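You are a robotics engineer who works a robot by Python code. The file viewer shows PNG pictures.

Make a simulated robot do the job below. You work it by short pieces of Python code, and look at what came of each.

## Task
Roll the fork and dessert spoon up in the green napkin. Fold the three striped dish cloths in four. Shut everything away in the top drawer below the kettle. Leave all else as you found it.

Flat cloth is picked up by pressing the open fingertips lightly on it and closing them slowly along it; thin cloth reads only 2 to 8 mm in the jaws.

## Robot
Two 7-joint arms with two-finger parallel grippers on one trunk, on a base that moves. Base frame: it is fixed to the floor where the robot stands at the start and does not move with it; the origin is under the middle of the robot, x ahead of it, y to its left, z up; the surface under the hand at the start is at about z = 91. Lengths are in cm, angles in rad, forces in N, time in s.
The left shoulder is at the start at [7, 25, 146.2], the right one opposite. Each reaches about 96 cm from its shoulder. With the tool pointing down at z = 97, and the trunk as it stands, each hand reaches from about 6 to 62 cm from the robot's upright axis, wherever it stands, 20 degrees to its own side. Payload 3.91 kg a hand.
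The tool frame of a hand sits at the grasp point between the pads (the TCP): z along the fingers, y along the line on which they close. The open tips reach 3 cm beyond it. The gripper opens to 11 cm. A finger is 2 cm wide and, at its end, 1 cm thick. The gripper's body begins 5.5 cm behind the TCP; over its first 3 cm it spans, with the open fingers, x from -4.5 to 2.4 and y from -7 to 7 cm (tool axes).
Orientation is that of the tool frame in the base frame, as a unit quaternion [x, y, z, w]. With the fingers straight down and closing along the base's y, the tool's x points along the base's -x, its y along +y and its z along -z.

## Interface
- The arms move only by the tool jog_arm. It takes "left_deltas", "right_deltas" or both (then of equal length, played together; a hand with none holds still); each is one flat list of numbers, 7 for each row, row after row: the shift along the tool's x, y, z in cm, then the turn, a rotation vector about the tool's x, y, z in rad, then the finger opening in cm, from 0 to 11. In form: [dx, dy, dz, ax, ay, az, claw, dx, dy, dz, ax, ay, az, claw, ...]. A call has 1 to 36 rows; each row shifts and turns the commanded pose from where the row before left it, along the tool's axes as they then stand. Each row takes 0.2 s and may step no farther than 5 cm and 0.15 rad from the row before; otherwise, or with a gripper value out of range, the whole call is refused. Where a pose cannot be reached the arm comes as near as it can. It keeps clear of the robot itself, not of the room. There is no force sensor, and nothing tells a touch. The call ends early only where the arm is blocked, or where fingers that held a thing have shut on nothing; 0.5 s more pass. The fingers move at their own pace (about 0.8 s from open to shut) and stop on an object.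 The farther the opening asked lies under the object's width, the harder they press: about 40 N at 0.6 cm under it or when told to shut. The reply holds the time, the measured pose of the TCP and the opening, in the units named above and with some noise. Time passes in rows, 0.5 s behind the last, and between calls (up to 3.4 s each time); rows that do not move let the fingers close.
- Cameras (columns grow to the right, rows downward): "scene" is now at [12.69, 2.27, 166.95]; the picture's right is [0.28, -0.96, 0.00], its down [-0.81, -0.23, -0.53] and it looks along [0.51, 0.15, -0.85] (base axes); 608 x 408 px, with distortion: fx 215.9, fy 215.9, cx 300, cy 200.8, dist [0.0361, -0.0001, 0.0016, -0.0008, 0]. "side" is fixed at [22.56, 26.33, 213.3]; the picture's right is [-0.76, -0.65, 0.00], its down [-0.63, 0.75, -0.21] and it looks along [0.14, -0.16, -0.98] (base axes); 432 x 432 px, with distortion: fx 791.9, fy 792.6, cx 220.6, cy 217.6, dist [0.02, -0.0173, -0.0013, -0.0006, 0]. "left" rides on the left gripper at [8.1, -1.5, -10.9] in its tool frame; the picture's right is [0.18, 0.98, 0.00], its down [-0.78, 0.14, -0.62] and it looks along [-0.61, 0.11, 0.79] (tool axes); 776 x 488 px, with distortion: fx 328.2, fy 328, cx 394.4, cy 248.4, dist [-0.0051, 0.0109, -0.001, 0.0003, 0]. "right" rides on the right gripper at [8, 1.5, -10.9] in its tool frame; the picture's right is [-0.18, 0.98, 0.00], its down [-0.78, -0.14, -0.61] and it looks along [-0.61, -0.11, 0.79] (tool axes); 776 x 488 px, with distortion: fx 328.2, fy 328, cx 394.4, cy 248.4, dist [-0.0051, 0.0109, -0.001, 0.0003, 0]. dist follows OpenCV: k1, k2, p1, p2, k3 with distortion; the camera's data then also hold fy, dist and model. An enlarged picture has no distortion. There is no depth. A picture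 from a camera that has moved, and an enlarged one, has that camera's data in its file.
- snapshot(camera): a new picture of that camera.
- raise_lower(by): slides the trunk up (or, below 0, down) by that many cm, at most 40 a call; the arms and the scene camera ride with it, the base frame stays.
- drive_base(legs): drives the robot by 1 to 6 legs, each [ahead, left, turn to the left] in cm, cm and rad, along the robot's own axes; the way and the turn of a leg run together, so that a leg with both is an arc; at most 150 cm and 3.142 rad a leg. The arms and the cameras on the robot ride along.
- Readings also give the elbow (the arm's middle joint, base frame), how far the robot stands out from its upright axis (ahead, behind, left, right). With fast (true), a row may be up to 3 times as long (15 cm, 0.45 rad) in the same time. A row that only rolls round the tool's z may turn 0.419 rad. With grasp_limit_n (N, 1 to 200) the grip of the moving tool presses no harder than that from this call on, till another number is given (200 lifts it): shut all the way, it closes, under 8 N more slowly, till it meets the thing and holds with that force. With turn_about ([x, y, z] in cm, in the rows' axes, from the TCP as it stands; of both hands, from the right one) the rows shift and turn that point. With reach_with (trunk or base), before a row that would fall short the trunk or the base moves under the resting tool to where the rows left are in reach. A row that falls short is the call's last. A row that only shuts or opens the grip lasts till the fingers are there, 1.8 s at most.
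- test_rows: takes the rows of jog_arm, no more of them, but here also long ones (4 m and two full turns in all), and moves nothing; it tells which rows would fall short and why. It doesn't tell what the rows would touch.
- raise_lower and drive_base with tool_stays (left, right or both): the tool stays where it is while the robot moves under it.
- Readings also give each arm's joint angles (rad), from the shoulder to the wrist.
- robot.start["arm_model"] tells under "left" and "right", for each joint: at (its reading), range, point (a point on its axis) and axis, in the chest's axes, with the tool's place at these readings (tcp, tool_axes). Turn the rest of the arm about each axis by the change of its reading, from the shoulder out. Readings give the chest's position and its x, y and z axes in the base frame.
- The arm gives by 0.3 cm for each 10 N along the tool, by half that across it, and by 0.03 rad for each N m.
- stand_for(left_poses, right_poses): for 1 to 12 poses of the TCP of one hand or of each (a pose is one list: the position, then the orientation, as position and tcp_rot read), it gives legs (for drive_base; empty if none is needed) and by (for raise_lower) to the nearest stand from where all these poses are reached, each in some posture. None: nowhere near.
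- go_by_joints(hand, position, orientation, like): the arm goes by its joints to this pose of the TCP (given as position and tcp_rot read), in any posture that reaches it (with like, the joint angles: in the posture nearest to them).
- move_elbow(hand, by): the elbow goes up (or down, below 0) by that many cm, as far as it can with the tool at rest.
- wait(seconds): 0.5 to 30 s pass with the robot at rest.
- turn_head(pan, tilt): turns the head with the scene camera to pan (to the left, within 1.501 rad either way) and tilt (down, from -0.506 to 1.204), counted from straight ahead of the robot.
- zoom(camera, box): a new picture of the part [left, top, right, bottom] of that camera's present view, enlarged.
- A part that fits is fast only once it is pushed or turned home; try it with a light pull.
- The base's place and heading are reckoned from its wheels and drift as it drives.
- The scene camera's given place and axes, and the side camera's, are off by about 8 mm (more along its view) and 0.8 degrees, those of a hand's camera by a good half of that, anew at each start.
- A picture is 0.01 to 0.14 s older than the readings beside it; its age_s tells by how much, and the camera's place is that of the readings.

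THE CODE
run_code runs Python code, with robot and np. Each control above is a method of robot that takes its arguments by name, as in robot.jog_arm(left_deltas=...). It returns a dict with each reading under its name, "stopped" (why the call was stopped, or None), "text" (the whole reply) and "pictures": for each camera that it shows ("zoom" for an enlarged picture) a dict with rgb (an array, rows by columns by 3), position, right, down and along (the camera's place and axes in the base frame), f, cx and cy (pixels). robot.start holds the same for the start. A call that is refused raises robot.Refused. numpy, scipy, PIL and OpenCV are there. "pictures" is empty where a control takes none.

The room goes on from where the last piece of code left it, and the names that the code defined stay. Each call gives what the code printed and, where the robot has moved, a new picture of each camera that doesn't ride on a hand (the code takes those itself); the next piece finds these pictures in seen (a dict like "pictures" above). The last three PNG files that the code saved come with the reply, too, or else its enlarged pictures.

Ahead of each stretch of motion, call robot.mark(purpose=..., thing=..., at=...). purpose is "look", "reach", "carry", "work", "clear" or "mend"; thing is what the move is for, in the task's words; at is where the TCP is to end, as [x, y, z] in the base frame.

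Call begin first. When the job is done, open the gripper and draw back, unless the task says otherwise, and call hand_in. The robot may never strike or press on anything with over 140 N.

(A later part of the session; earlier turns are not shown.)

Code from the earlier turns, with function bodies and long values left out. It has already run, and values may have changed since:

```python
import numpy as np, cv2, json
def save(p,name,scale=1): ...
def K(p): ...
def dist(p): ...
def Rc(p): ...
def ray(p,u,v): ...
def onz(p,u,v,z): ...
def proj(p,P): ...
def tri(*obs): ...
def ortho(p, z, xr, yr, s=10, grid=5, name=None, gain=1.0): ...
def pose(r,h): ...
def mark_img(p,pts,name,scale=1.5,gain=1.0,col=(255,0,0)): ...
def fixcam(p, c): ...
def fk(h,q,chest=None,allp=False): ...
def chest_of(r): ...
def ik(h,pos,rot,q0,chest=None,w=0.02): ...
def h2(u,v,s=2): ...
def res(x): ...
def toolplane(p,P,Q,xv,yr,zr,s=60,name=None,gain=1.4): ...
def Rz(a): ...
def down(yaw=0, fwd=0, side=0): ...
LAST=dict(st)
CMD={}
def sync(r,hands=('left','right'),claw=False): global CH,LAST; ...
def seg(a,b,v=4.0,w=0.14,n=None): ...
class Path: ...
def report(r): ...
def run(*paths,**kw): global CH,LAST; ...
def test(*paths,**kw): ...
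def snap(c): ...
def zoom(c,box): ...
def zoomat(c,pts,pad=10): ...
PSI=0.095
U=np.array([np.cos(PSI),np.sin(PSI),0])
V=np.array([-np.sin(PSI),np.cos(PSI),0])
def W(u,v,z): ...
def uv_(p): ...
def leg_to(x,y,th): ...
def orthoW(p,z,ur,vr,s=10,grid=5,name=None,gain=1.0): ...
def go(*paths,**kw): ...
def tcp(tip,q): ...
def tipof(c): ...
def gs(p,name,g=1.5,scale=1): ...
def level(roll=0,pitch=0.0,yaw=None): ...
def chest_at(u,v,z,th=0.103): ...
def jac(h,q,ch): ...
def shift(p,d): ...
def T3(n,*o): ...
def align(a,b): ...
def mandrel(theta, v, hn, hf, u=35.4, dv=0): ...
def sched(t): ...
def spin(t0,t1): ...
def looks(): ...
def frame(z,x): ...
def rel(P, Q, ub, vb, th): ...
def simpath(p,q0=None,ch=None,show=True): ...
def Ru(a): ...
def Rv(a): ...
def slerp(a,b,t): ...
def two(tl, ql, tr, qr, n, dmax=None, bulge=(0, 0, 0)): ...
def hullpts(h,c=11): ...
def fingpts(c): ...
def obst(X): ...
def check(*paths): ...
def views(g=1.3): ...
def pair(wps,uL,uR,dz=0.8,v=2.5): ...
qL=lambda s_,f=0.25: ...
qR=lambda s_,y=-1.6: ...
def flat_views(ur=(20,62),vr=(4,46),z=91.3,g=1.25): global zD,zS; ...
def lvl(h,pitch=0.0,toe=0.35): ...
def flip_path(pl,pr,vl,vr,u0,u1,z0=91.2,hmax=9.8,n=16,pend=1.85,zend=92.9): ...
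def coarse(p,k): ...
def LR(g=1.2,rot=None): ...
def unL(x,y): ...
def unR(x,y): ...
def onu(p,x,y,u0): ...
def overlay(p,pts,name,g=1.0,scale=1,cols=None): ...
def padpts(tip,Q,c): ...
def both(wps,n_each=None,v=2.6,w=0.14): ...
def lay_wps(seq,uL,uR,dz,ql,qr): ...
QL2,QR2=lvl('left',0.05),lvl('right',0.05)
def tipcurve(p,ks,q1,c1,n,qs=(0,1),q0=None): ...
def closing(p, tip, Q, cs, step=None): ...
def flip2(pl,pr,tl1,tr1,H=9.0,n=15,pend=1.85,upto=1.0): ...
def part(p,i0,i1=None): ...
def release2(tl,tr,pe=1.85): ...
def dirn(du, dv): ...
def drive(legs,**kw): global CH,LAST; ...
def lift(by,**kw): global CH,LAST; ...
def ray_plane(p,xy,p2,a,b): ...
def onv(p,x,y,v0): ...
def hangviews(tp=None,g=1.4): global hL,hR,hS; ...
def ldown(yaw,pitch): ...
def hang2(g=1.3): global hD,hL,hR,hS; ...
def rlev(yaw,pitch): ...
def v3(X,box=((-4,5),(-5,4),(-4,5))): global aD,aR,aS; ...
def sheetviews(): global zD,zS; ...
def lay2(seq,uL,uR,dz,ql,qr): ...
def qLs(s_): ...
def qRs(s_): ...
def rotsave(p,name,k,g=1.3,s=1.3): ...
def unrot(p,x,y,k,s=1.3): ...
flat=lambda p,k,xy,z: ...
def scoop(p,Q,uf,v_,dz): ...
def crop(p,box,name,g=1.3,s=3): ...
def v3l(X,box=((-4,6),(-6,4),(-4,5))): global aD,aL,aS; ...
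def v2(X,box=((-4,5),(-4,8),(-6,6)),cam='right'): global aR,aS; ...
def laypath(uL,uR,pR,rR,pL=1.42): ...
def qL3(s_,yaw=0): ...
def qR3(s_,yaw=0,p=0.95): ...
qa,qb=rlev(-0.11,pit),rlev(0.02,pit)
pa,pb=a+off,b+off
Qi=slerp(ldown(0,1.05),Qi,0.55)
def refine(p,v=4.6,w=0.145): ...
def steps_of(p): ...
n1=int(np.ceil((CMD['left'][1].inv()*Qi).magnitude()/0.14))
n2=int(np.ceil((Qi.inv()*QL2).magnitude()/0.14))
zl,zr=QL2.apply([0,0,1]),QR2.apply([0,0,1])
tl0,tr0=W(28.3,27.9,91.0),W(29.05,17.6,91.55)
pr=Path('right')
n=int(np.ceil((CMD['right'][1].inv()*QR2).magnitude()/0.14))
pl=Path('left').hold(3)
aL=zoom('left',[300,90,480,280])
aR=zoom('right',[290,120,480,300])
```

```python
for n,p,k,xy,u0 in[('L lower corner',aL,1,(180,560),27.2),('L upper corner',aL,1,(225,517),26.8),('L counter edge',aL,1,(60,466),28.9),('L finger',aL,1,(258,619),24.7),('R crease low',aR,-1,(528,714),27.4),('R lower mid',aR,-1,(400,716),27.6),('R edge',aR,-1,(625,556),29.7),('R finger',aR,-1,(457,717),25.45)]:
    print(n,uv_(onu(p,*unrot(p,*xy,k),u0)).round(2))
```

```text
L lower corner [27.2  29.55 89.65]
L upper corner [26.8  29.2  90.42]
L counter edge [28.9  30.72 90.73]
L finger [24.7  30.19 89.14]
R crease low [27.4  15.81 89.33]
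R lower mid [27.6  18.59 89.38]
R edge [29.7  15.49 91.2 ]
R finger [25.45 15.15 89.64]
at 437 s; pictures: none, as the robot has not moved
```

```python
pl,pr=Path('left'),Path('right')
def sc(p,Q,v_,rows):
    for u_,zl_,zu_,n in rows: p.to(tcp(W(u_,v_+Q.apply([0,0,1])@V/(Q.apply([0,0,1])@U)*(u_-rows[-1][0]),(zl_+zu_)/2),Q),Q,zu_-zl_,n=n)
sc(pl,QL2,28.0,[(26.0,88.5,93.0,2),(28.2,88.6,93.0,2),(28.25,89.5,92.8,1),(28.3,90.2,92.4,1),(28.3,90.7,92.0,1)])
sc(pr,QR2,17.3,[(26.2,88.3,93.4,2),(28.8,88.4,93.4,2),(28.8,89.5,93.2,1),(28.7,90.4,92.9,1),(28.6,91.1,92.5,1)])
closing(pl,W(28.3,28.0,91.3),QL2,[0.6,0,0]); closing(pr,W(28.6,17.3,91.8),QR2,[0.6,0,0])
check(pl,pr)
r=go(pl,pr)
aL=zoom('left',[300,90,480,280]); aR=zoom('right',[290,120,480,300])
rotsave(aL,'a.png',1,1.1,1.0); rotsave(aR,'b.png',-1,1.3,1.0)
zD=zoomat('side',[W(u_,v_,91) for u_ in (22,58) for v_ in (8,36)],pad=0); orthoW(zD,91.3,(22,58),(8,36),s=22,grid=2,name='o2.png',gain=1.2)
```

```text
left {}
right {'counter': 7.7}
between 8.0
left pos [22.72 31.59 91.43] err [ 0.08  0.17 -0.01] rot err 0.009 grip 0.26 q [0.649, 0.552, -1.927, 1.73, -1.159, -1.304, 0.527] elbow [2.31, 67.7, 112.11]
right pos [24.25 18.51 91.86] err [ 0.08 -0.03 -0.08] rot err 0.005 grip 0.24 q [0.358, 0.602, -1.527, 1.742, -1.33, -1.047, 0.435] elbow [2.62, -22.99, 108.52]
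t 439.5 stopped None base [-21.06, 20.86, 0.102] chest [-20.49, 20.88, 140.38]
at 440 s; pictures: scene, side, a.png, b.png, o2.png
```

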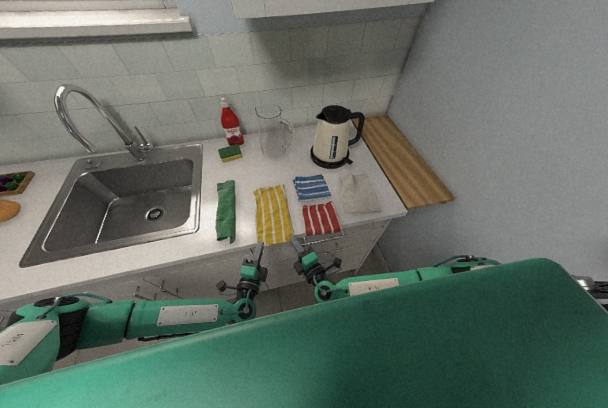

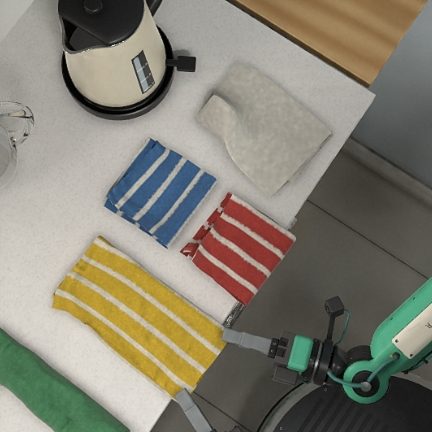

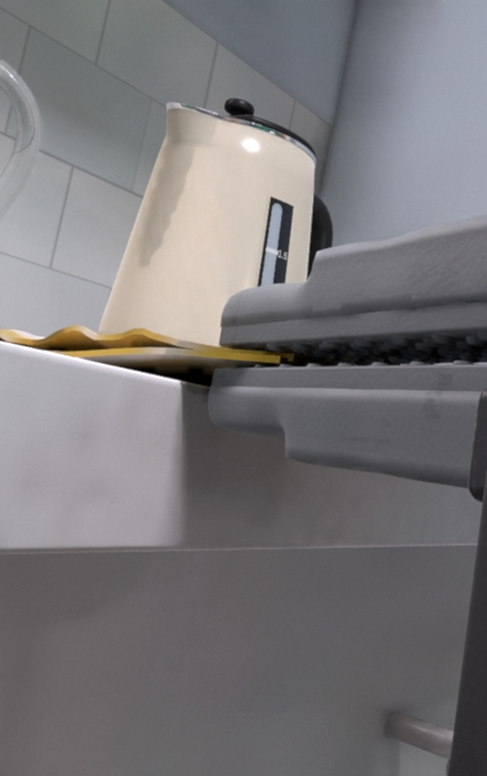

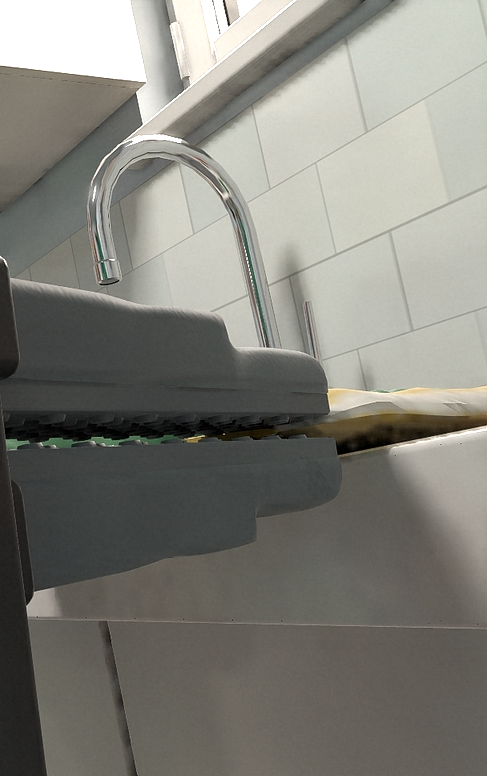

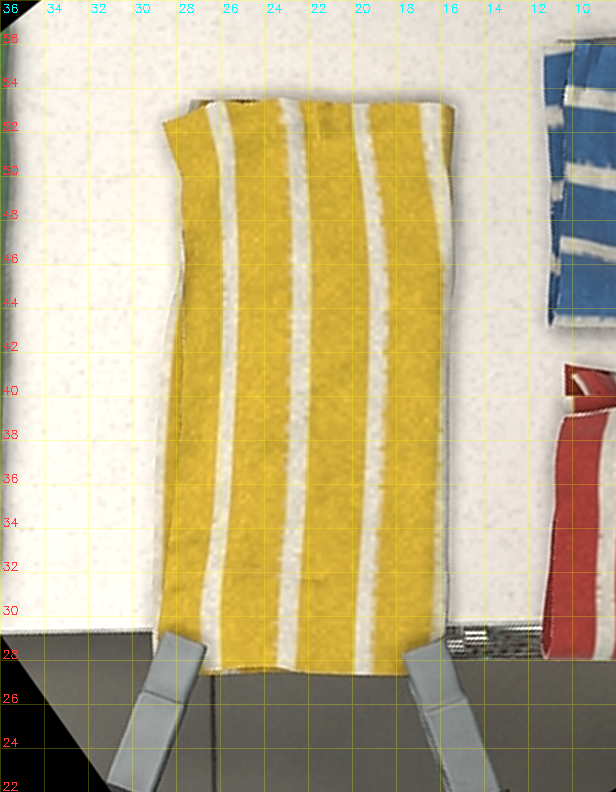

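```python
tl1,tr1=W(50.7,27.4,92.7),W(51.4,17.0,93.0)
pl,pr=flip2(Path('left'),Path('right'),tl1,tr1,upto=0.95)
check(pl,pr); print(steps_of(pl),steps_of(pr))
robot.mark(purpose='work',thing='yellow striped dish cloth, second fold',at=[float(x) for x in pr.end[0]])
r=go(pl,pr)
flat_views(ur=(30,62),vr=(6,38)); LR(1.2,rot=True)
```

```text
left {'counter': 7.2}
right {'counter': 7.2}
between 7.8
(np.float64(2.46), np.float64(0.132), 15) (np.float64(2.49), np.float64(0.132), 15)
left pos [47.43 33.37 95.97] err [-0.01  0.26  0.01] rot err 0.007 grip 0.26 q [1.218, 0.229, -1.655, 0.855, 1.836, -1.19, -1.016] elbow [19.69, 57.2, 126.58]
right pos [49.46 20.6  96.19] err [ 0.13 -0.15 -0.07] rot err 0.002 grip 0.24 q [1.093, 0.229, -1.319, 0.827, 1.552, -1.342, -1.037] elbow [24.28, -7.01, 122.8]
t 443.1 stopped None base [-21.06, 20.86, 0.102] chest [-20.22, 20.9, 140.39]
at 443 s; pictures: scene, side, o1.png, o2.png, LR.png
```

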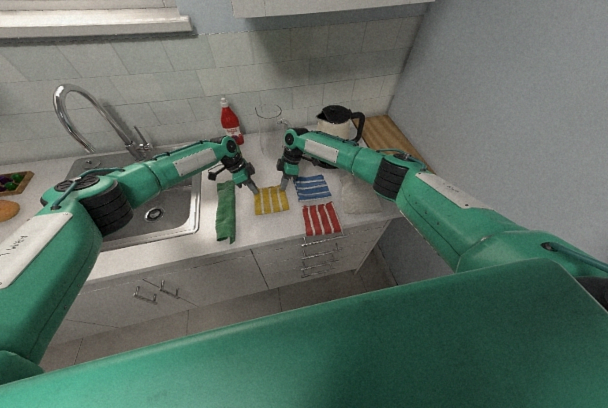

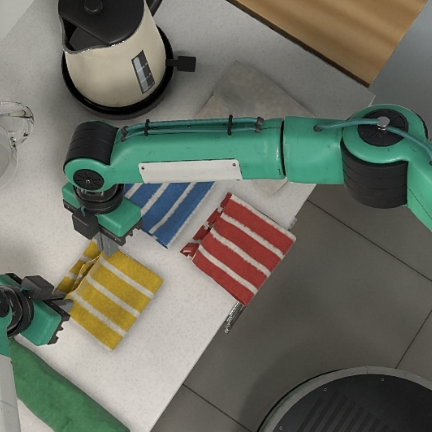

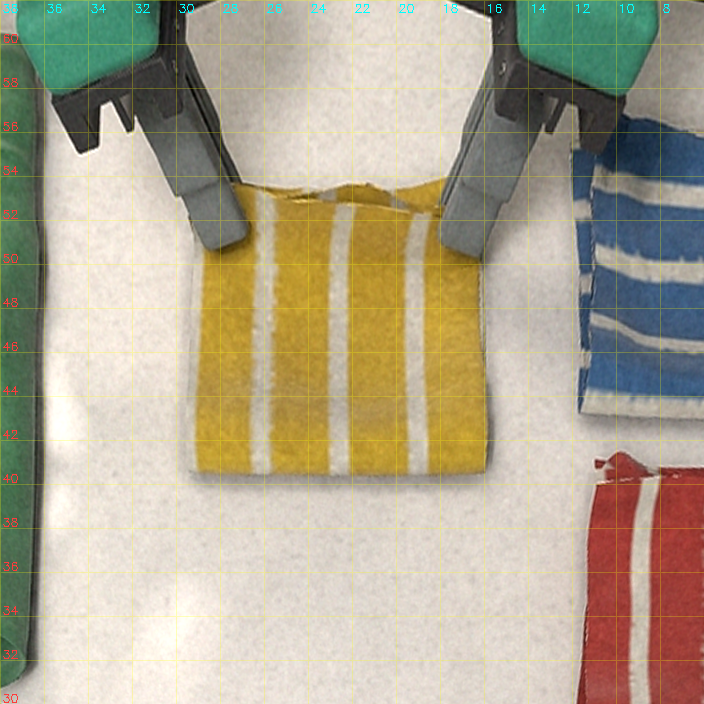

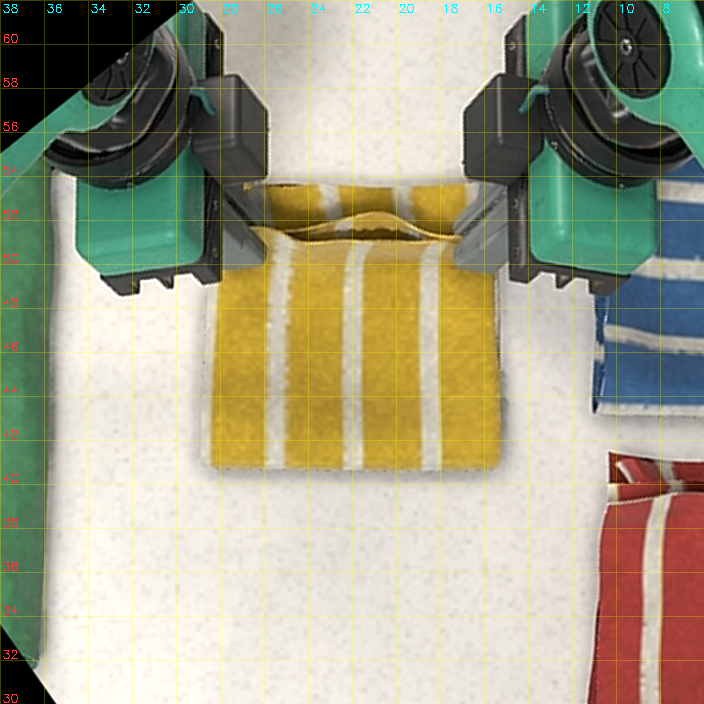

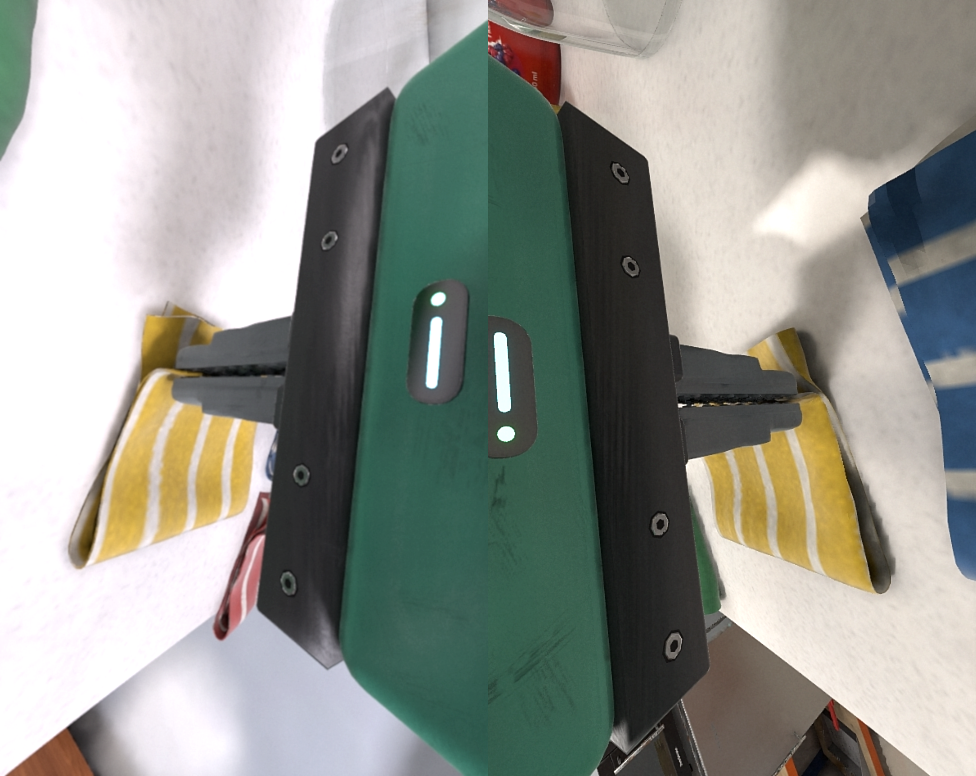

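```python
tl,tr=W(51.0,27.7,92.7),W(51.7,17.3,93.0)
pl,pr=release2(tl,tr)
QS=down(PSI+np.pi/2)
tipcurve(pr,[tipof(pr.end),W(52,19,98),W(48.3,22.3,96.5)],QS,6.5,5)
tipcurve(pl,[tipof(pl.end),W(51.5,32,99.5),W(47,39,102)],lvl('left',1.45,0.15),6,5)
check(pl,pr); print(steps_of(pl),steps_of(pr))
robot.mark(purpose='clear',thing='yellow striped dish cloth, second fold',at=[float(x) for x in pr.end[0]])
r=go(pl,pr)
flat_views(ur=(24,62),vr=(6,38)); LR(1.2,rot=True)
```

```text
left {'counter': 6.7}
right {'kettle': 6.6, 'counter': 7.0}
between 7.8
(np.float64(3.19), np.float64(0.089), 11) (np.float64(2.22), np.float64(0.089), 11)
left pos [ 42.69  43.95 105.  ] err [-0.    0.26  0.06] rot err 0.001 grip 5.98 q [1.464, 0.614, -1.841, 1.532, 1.478, -1.042, -0.635] elbow [14.9, 71.1, 136.3]
right pos [46.02 26.65 99.4 ] err [ 0.05 -0.13 -0.1 ] rot err 0.003 grip 6.46 q [1.21, 0.162, -1.548, 1.098, 1.265, -1.377, -0.604] elbow [26.09, -4.1, 126.39]
t 446.6 stopped None base [-21.06, 20.86, 0.102] chest [-20.18, 21.01, 140.34]
at 447 s; pictures: scene, side, o1.png, o2.png, LR.png
```

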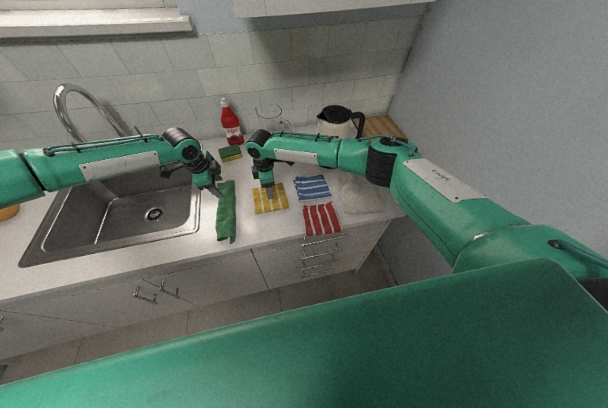

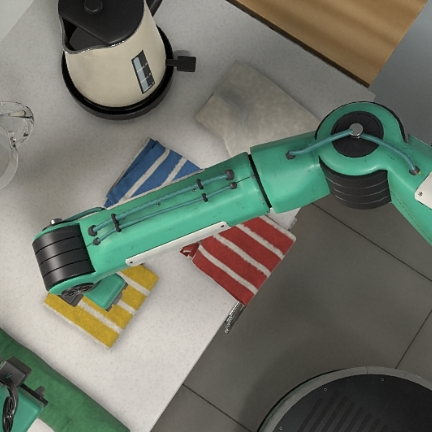

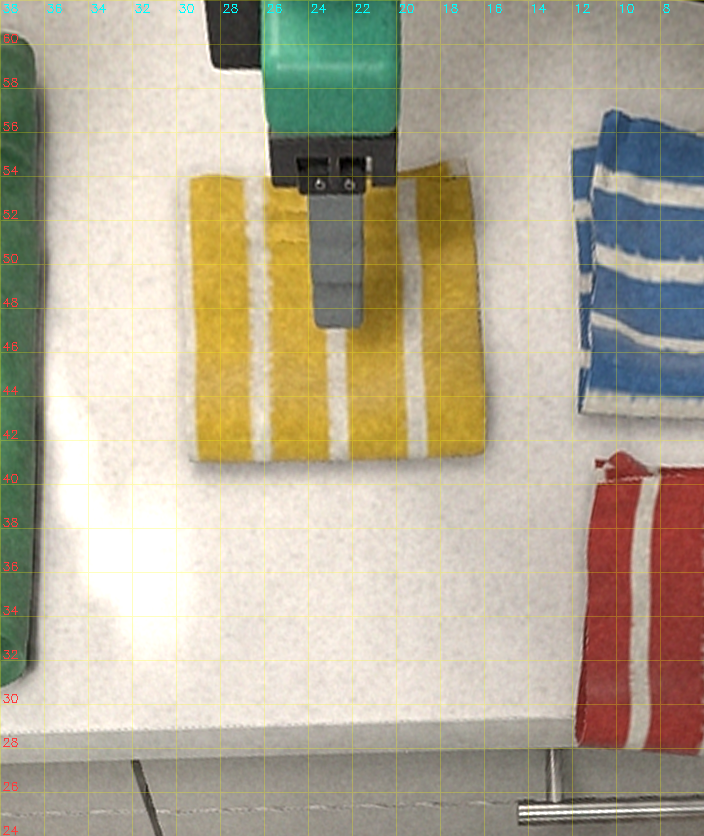

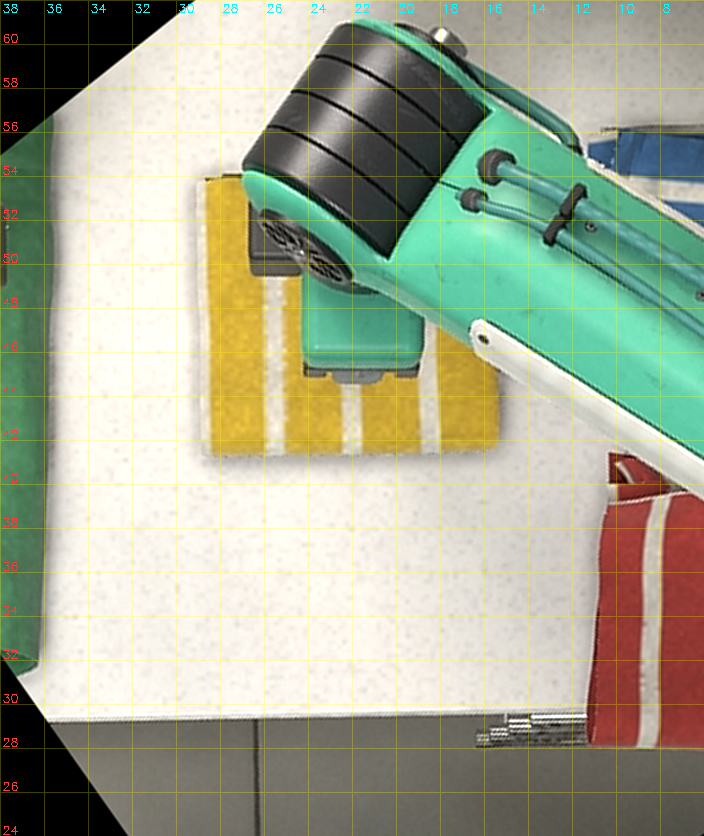

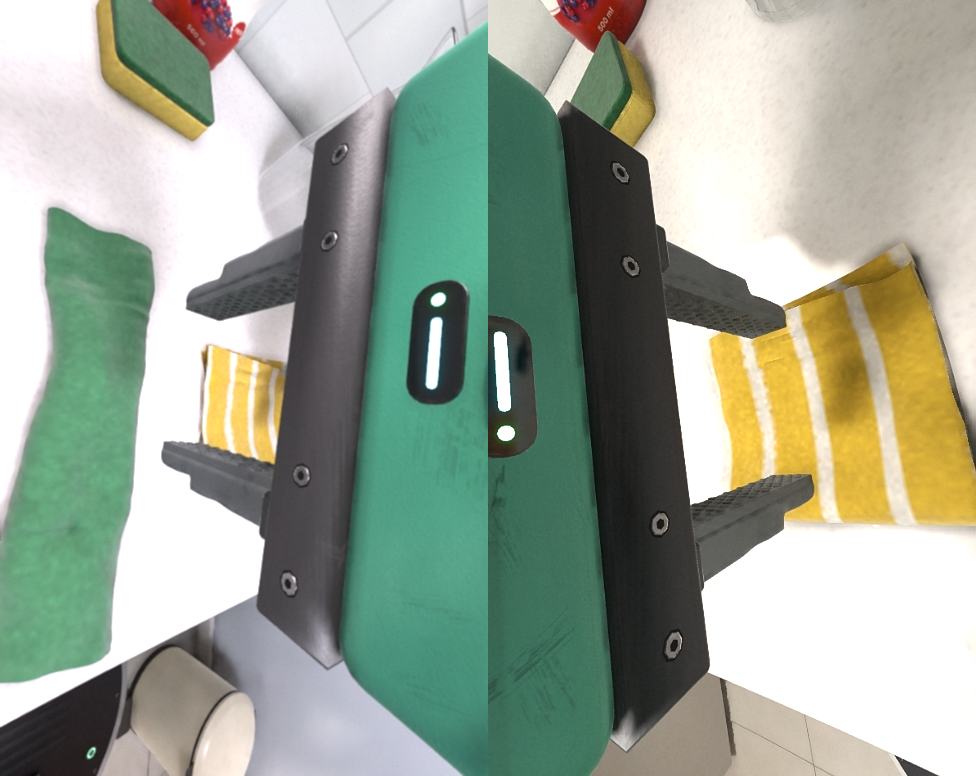

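```python
pr=Path('right').to(tcp(W(48.7,22.5,93.0),QS),QS,6.5,n=2).to(tcp(W(48.7,22.5,91.7),QS),QS,6.5,n=2)
pr.to(tcp(W(34.55,22.5,91.7),QS),QS,6.5,n=8).to(tcp(W(34.55,22.5,93.0),QS),QS,6.5,n=1).to(tcp(W(34.0,21.5,97.0),QS),QS,6.5,n=2)
check(pr,Path('left').hold(1))
robot.mark(purpose='carry',thing='yellow striped dish cloth, slide to the counter edge',at=[float(x) for x in tcp(W(34.55,22.5,91.7),QS)])
r=go(pr)
flat_views(ur=(20,58),vr=(-24,38)); LR(1.2,rot=True)
```

```text
right {}
left {}
between 7.9
left pos [ 42.65  43.93 105.  ] err [-0.04  0.24  0.06] rot err 0.001 grip 5.98 q [1.464, 0.614, -1.843, 1.531, 1.478, -1.042, -0.637] elbow [14.9, 71.1, 136.3]
right pos [31.89 24.45 99.83] err [ 0.08 -0.18 -0.17] rot err 0.004 grip 6.46 q [1.164, 0.349, -1.613, 1.648, 1.173, -1.422, -0.229] elbow [24.7, -11.61, 125.2]
t 450.5 stopped None base [-21.06, 20.86, 0.102] chest [-20.25, 20.98, 140.38]
at 451 s; pictures: scene, side, o1.png, o2.png, LR.png
```

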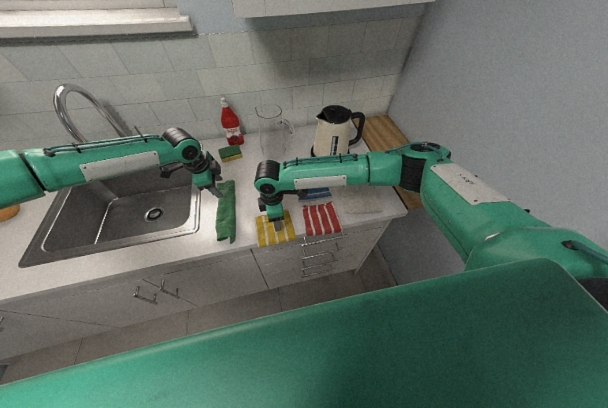

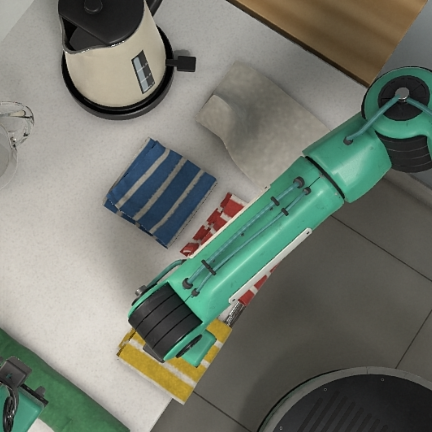

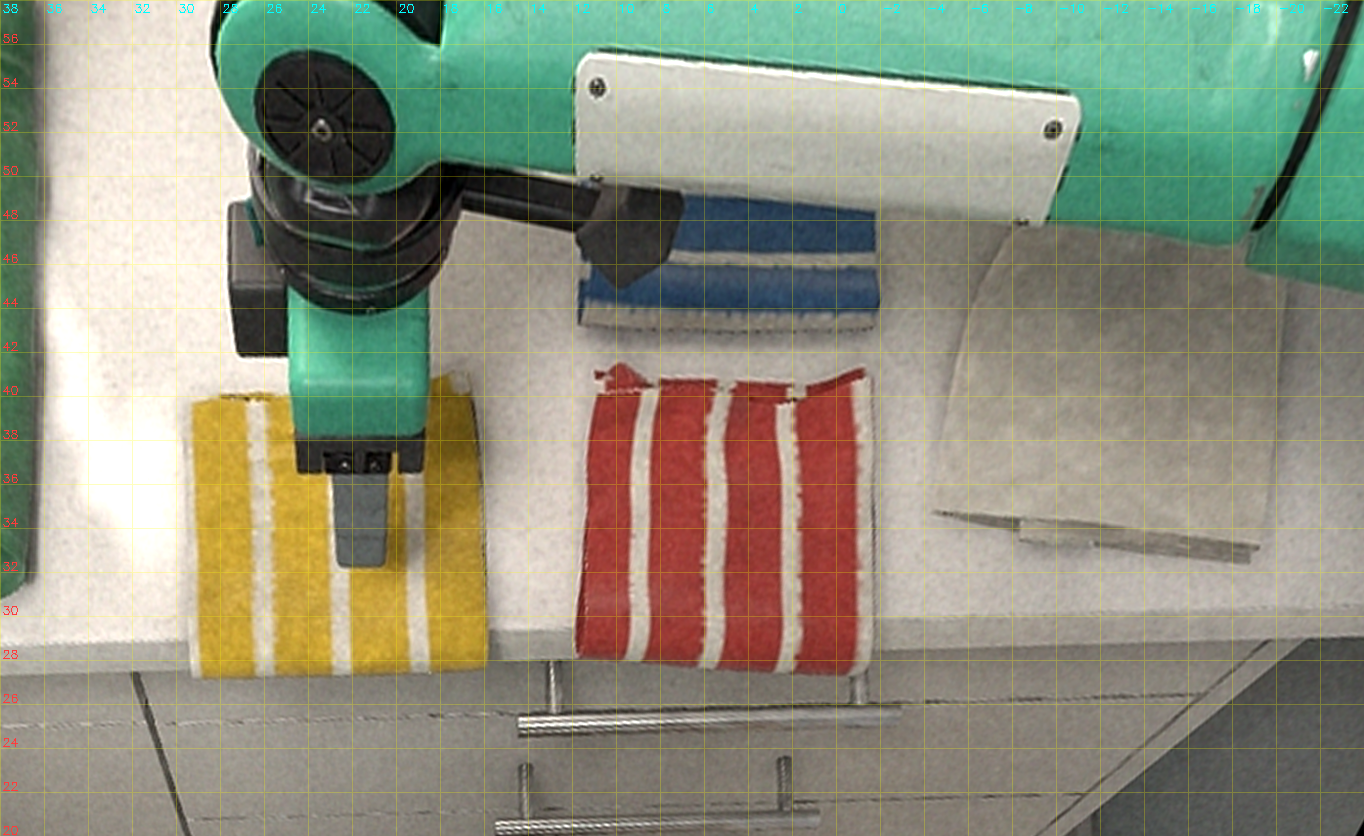

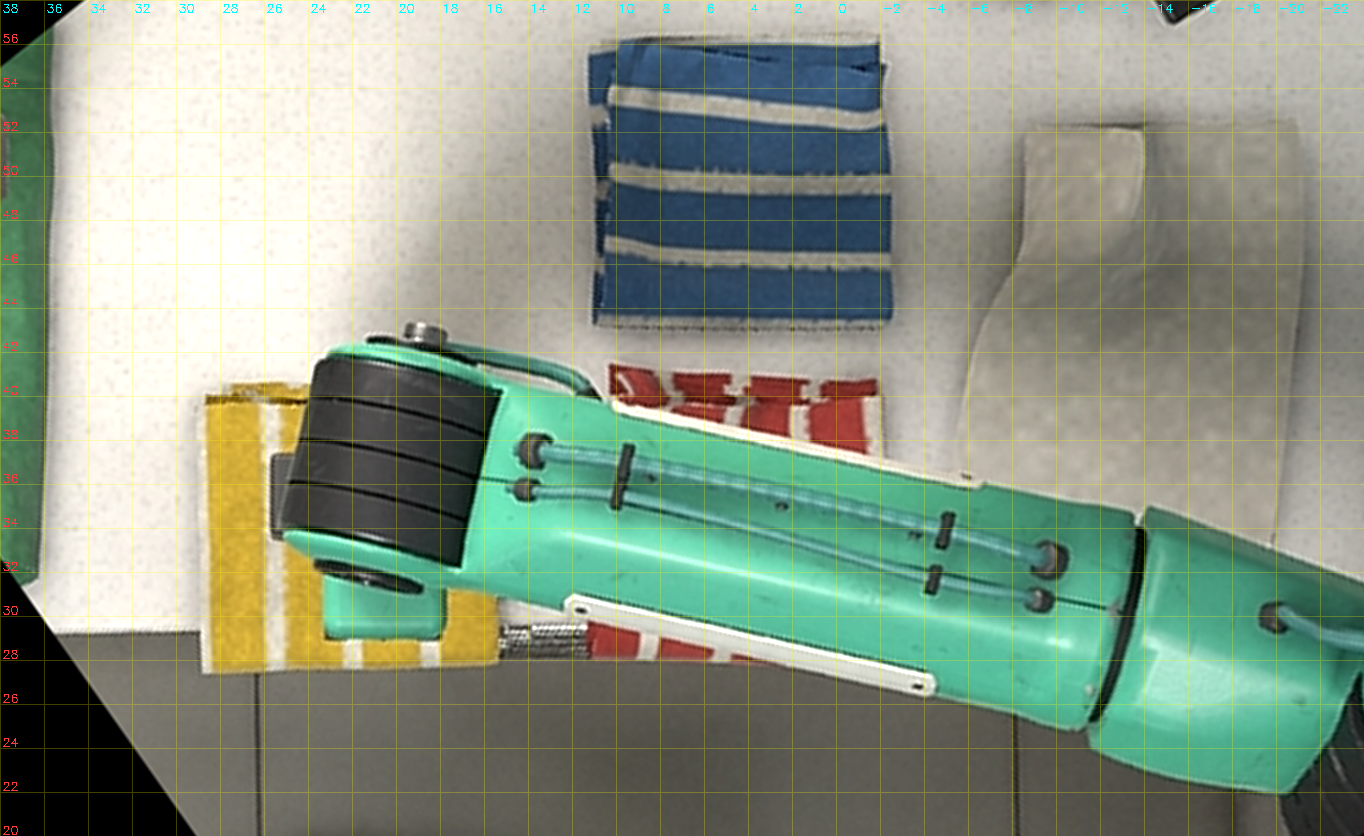

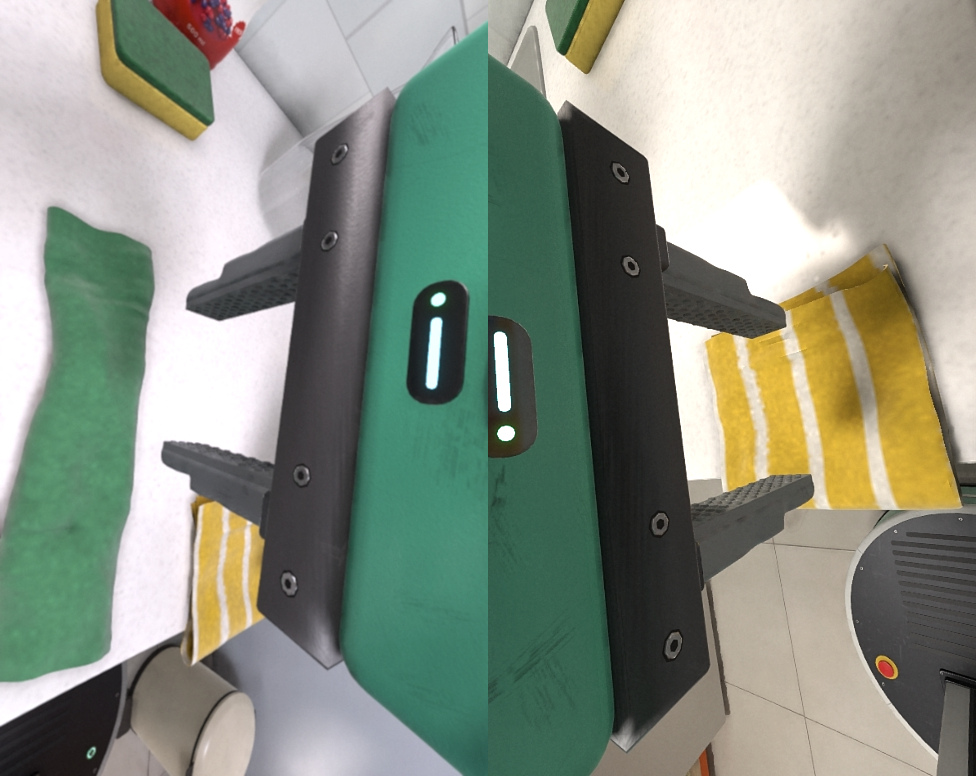

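```python
pR_=snap('right'); pL_=snap('left')
bc=uv_(LAST['robot x, y, heading'][:2]); print('base',bc.round(1))
def urR(x,y): return unrot(pR_,x-488,y,-1,1)
def urL(x,y): return unrot(pL_,x,y,1,1)
for z in(15,20,25,30,35):
    rim=[uv_(onz(pR_,*urR(*xy),z)) for xy in[(851,600),(880,535),(880,705),(930,765)]]
    print(z,[round(float(np.hypot(*(p[:2]-bc[:2]))),1) for p in rim],'col',(uv_(onz(pR_,*urR(945,675),z))-bc).round(1))
print('bin base',[uv_(onz(pL_,*urL(*xy),0)).round(0) for xy in[(135,690),(160,655),(135,740)]])
for z in(30,40,50): print('bin top',z,[uv_(onz(pL_,*urL(*xy),z)).round(0) for xy in[(235,695),(197,745),(253,730),(225,775)]])
print('orange thing',uv_(onz(pR_,*urR(705,760),0)).round(0))
hS=zoomat('scene',[W(u_,v_,z_) for u_ in(28,33) for v_ in(-24,32) for z_ in(50,92)],pad=2); gs(hS,'a.png',1.5,2)
gs(zoom('right',[480,0,776,300]),'b.png',1.2,1.4); gs(zoom('left',[0,100,200,330]),'c.png',1.0,1.4)
```

```text
base [-19.   22.8   0. ]
15 [31.3, 27.4, 38.6, 40.1] col [-13.   11.4  15. ]
20 [29.3, 27.6, 34.4, 35.4] col [-9.6 10.3 20. ]
25 [27.6, 27.9, 30.4, 30.7] col [-6.2  9.3 25. ]
30 [26.3, 28.5, 26.5, 26.0] col [-2.8  8.2 30. ]
35 [25.3, 29.3, 22.8, 21.4] col [ 0.7  7.2 35. ]
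bin base [array([-40., -25.,   0.]), array([-33., -34.,   0.]), array([-55., -27.,   0.])]
bin top 30 [array([-36., -43.,  30.]), array([-41., -28.,  30.]), array([-50., -53.,  30.]), array([-55., -41.,  30.])]
bin top 40 [array([-26., -32.,  40.]), array([-31., -19.,  40.]), array([-39., -41.,  40.]), array([-43., -30.,  40.])]
bin top 50 [array([-17., -21.,  50.]), array([-21., -10.,  50.]), array([-28., -29.,  50.]), array([-31., -19.,  50.])]
orange thing [-110.  141.    0.]
at 451 s; pictures: a.png, b.png, c.png
```

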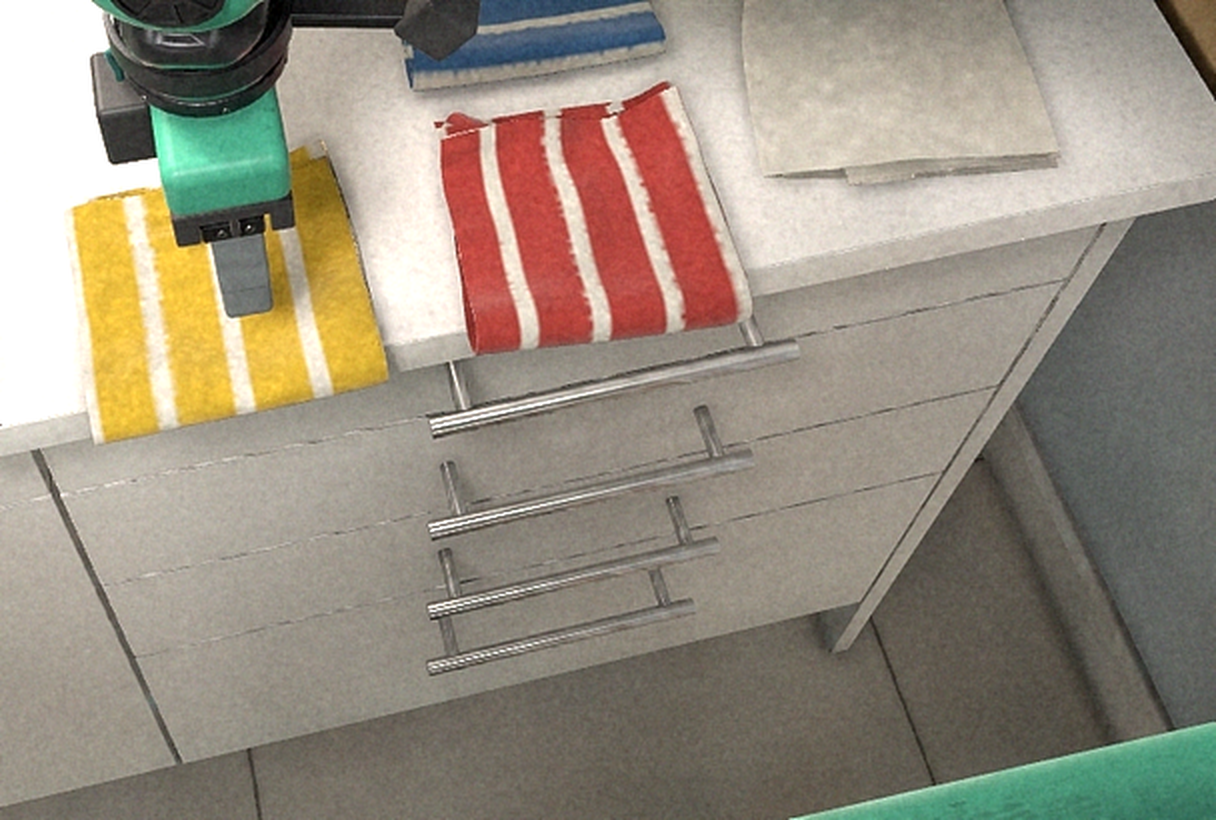

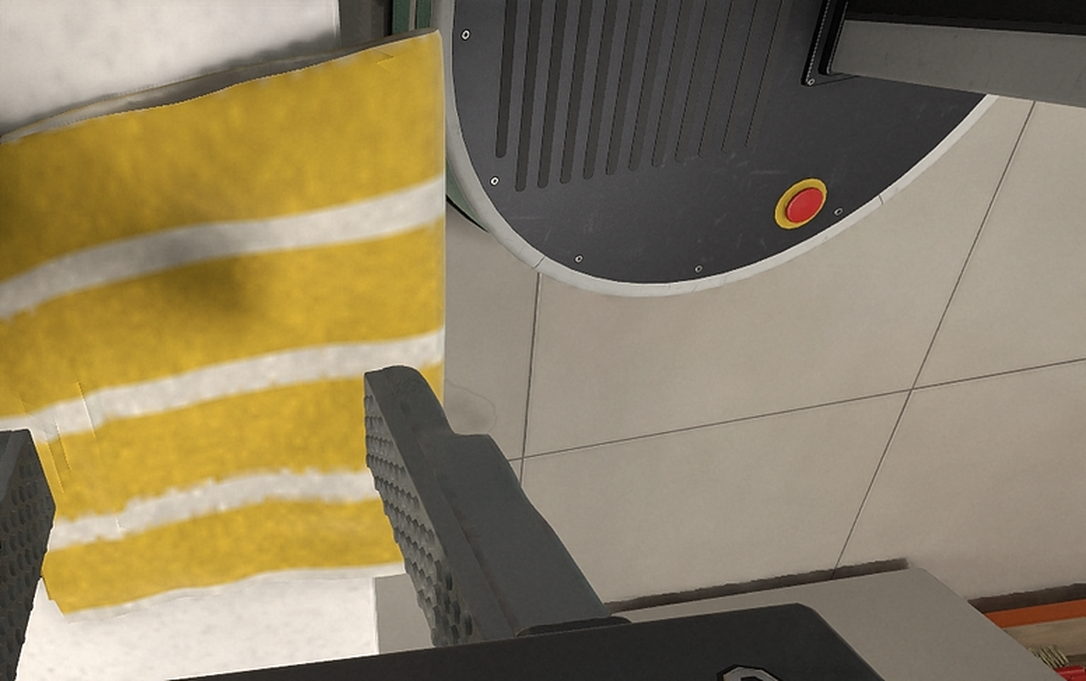

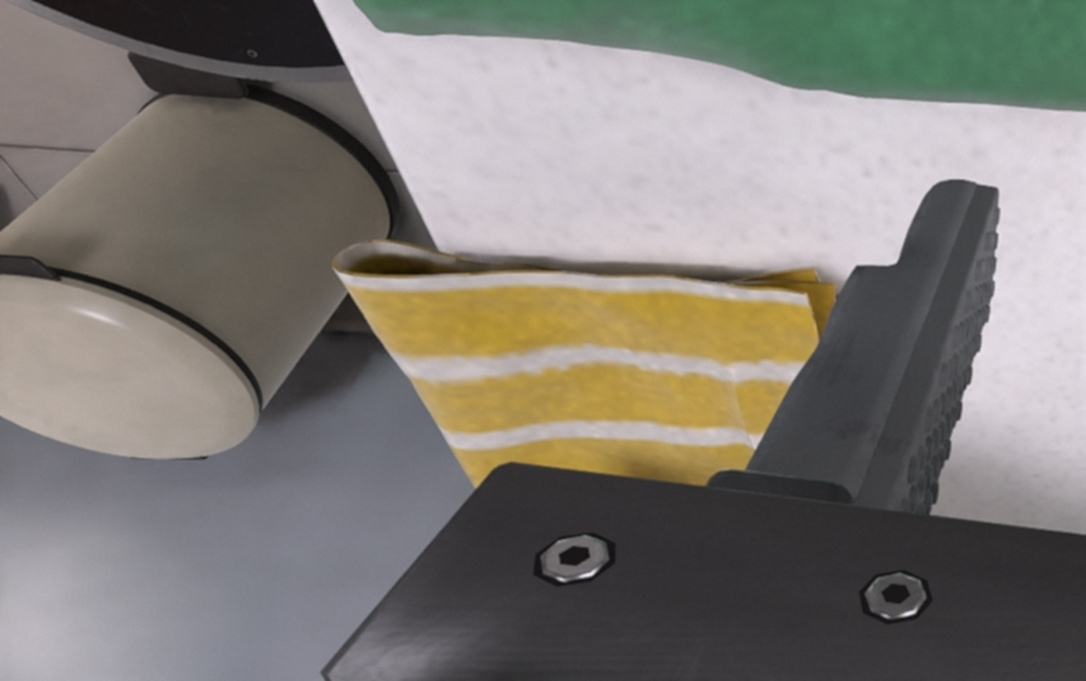

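```python
hD=zoomat('side',[W(u_,v_,85) for u_ in(26,32) for v_ in(9,19)],pad=2); gs(hD,'c.png',1.3,1.8)
for z in(78,80,82,84):
    print(z,'bar L',uv_(onz(hS,*h2(432,427),z)).round(1),'bar R',uv_(onz(hS,*h2(798,350),z)).round(1),'post L',uv_(onz(hS,*h2(462,412),z)).round(1),'post R',uv_(onz(hS,*h2(756,348),z)).round(1))
for u0 in(32,32.5,33):
    print(u0,'seam top-left',uv_(onu(hS,*h2(58,492),u0)).round(1),'seam2',uv_(onu(hS,*h2(103,585),u0)).round(1),'seam right',uv_(onu(hS,*h2(1062,281),u0)).round(1),'post2 root',uv_(onu(hS,*h2(447,465),u0)).round(1))
print('post root in left cam',uv_(onu(aL,*unrot(aL,397,722,1,1.0),32)).round(1))
rotsave(aL,'b.png',1,1.1,1.0)
```

```text
78 bar L [30.8 13.1 78. ] bar R [31.2 -7.5 78. ] post L [31.3 11.4 78. ] post R [31.8 -5.2 78. ]
80 bar L [29.9 13.3 80. ] bar R [30.3 -6.8 80. ] post L [30.4 11.6 80. ] post R [30.9 -4.6 80. ]
82 bar L [29.  13.5 82. ] bar R [29.5 -6.1 82. ] post L [29.5 11.8 82. ] post R [30. -4. 82.]
84 bar L [28.2 13.7 84. ] bar R [28.6 -5.4 84. ] post L [28.7 12.1 84. ] post R [29.1 -3.3 84. ]
32 seam top-left [32.  33.2 75.9] seam2 [32.  33.1 61. ] seam right [ 32.  -23.   78.8] post2 root [32.  11.9 69.4]
32.5 seam top-left [32.5 33.4 74.7] seam2 [32.5 33.2 59.7] seam right [ 32.5 -23.6  77.7] post2 root [32.5 11.8 68.1]
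33 seam top-left [33.  33.5 73.6] seam2 [33.  33.4 58.3] seam right [ 33.  -24.2  76.6] post2 root [33.  11.7 66.9]
post root in left cam [32.  14.4 81.1]
at 451 s; pictures: c.png, b.png
```

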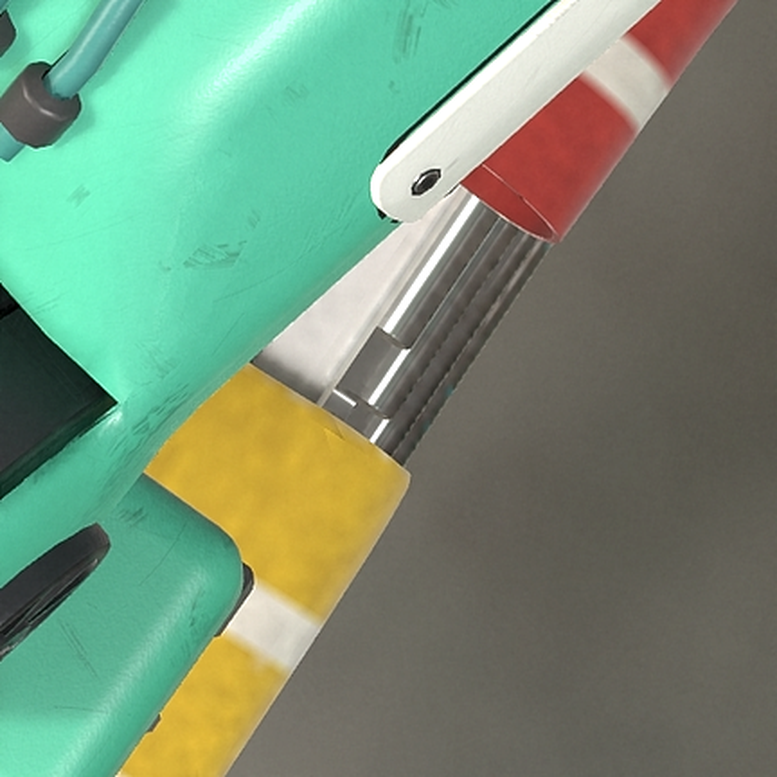

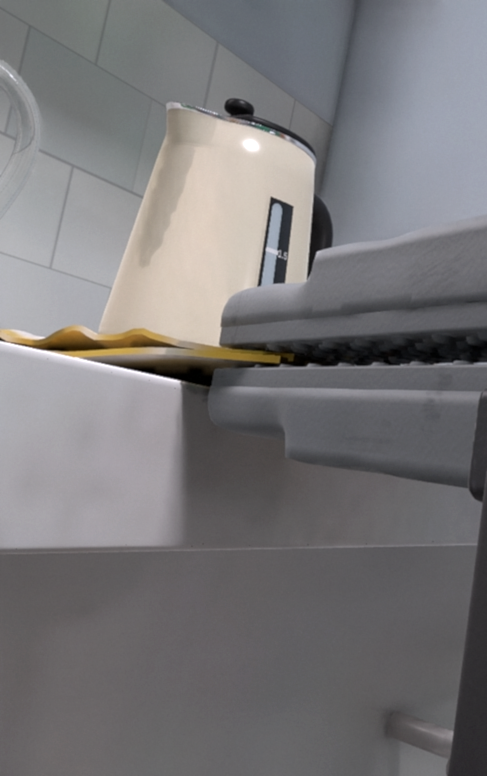

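```python
HL=T3('bar L',(hS,*h2(432,427)),(hD,*h2(394,338,1.8)))
print('post L',uv_(onv(aL,*unrot(aL,397,722,1,1.0),12.3)).round(1))
e1=uv_(onz(zD,*proj(zD,[W(29.3,33,91)])[0],91))
ang=0.026
UD=Rz(ang).apply(U); VD=Rz(ang).apply(V)
def qH(p,toe=0.0): return Rz(ang)*lvl('right',p,toe)
bar=W(29.7,4.0,81.0)
for pit in(0.45,0.6):
    Q=qH(pit); z_=Q.apply([0,0,1])
    pr=Path('right'); n=int(np.ceil((CMD['right'][1].inv()*Q).magnitude()/0.14))
    tipcurve(pr,[tipof(CMD['right']),W(26,13,96),W(21.5,6,89),bar-4.5*z_],Q,3.6,max(n,9))
    pr.to(tcp(bar+1.6*z_,Q),Q,3.6,n=3)
    pr.to(tcp(bar+1.6*z_-34*UD,Q),Q,0,n=14)
    print(pit); check(pr); test(pr); simpath(pr)
```

```text
bar L [29.6 13.2 80.6] [0.2, 0.2]
post L [33.2 12.3 80.3]
0.45
right {'counter': 2.7}
every row is in reach
[ 1.15  0.43 -1.65  1.83  1.   -1.41 -0.11] e0.0 elbow [ 22. -17. 125.] wrist [ 29.  19. 119.]
[ 0.87  0.73 -1.99  2.18 -0.16 -1.44  0.32] e0.0 elbow [ 12. -28. 120.] wrist [  7.   7. 107.]
[ 0.75  0.63 -2.07  1.69 -0.65 -1.33  0.64] e0.0 elbow [ 11. -24. 115.] wrist [10.  3. 91.]
[ 0.65  0.64 -2.11  1.75 -0.74 -1.47  0.66] e0.0 elbow [  8. -25. 113.] wrist [ 2.  3. 90.]
[ 0.48  0.64 -2.2   1.81 -0.89 -1.67  0.67] e0.0 elbow [  3. -25. 110.] wrist [-11.   3.  90.]
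[ 0.29  0.6  -2.27  1.77 -1.02 -1.85  0.69] e0.0 elbow [ -3. -23. 107.] wrist [-23.   3.  90.]
[ 0.29  0.6  -2.27  1.77 -1.02 -1.85  0.69] e0.0 elbow [ -3. -23. 107.] wrist [-23.   3.  90.]
0.6
right {'counter': 1.3, 'bag': 7.5}
every row is in reach
[ 1.15  0.43 -1.65  1.82  1.02 -1.41 -0.12] e0.0 elbow [ 22. -17. 125.] wrist [ 29.  19. 119.]
[ 0.9   0.74 -1.95  2.19 -0.01 -1.41  0.27] e0.0 elbow [ 12. -28. 121.] wrist [  9.   7. 109.]
[ 0.78  0.67 -2.01  1.76 -0.48 -1.23  0.53] e0.0 elbow [ 11. -26. 117.] wrist [11.  4. 94.]
[ 0.67  0.68 -2.07  1.82 -0.6  -1.36  0.57] e0.0 elbow [  8. -26. 115.] wrist [ 3.  3. 93.]
[ 0.5   0.69 -2.15  1.9  -0.77 -1.56  0.61] e0.0 elbow [  3. -26. 112.] wrist [-9.  3. 93.]
[ 0.31  0.65 -2.24  1.87 -0.93 -1.75  0.64] e0.0 elbow [ -3. -25. 109.] wrist [-21.   3.  93.]
[ 0.31  0.65 -2.24  1.87 -0.93 -1.75  0.64] e0.0 elbow [ -3. -25. 109.] wrist [-21.   3.  93.]
at 451 s; pictures: scene, side
```

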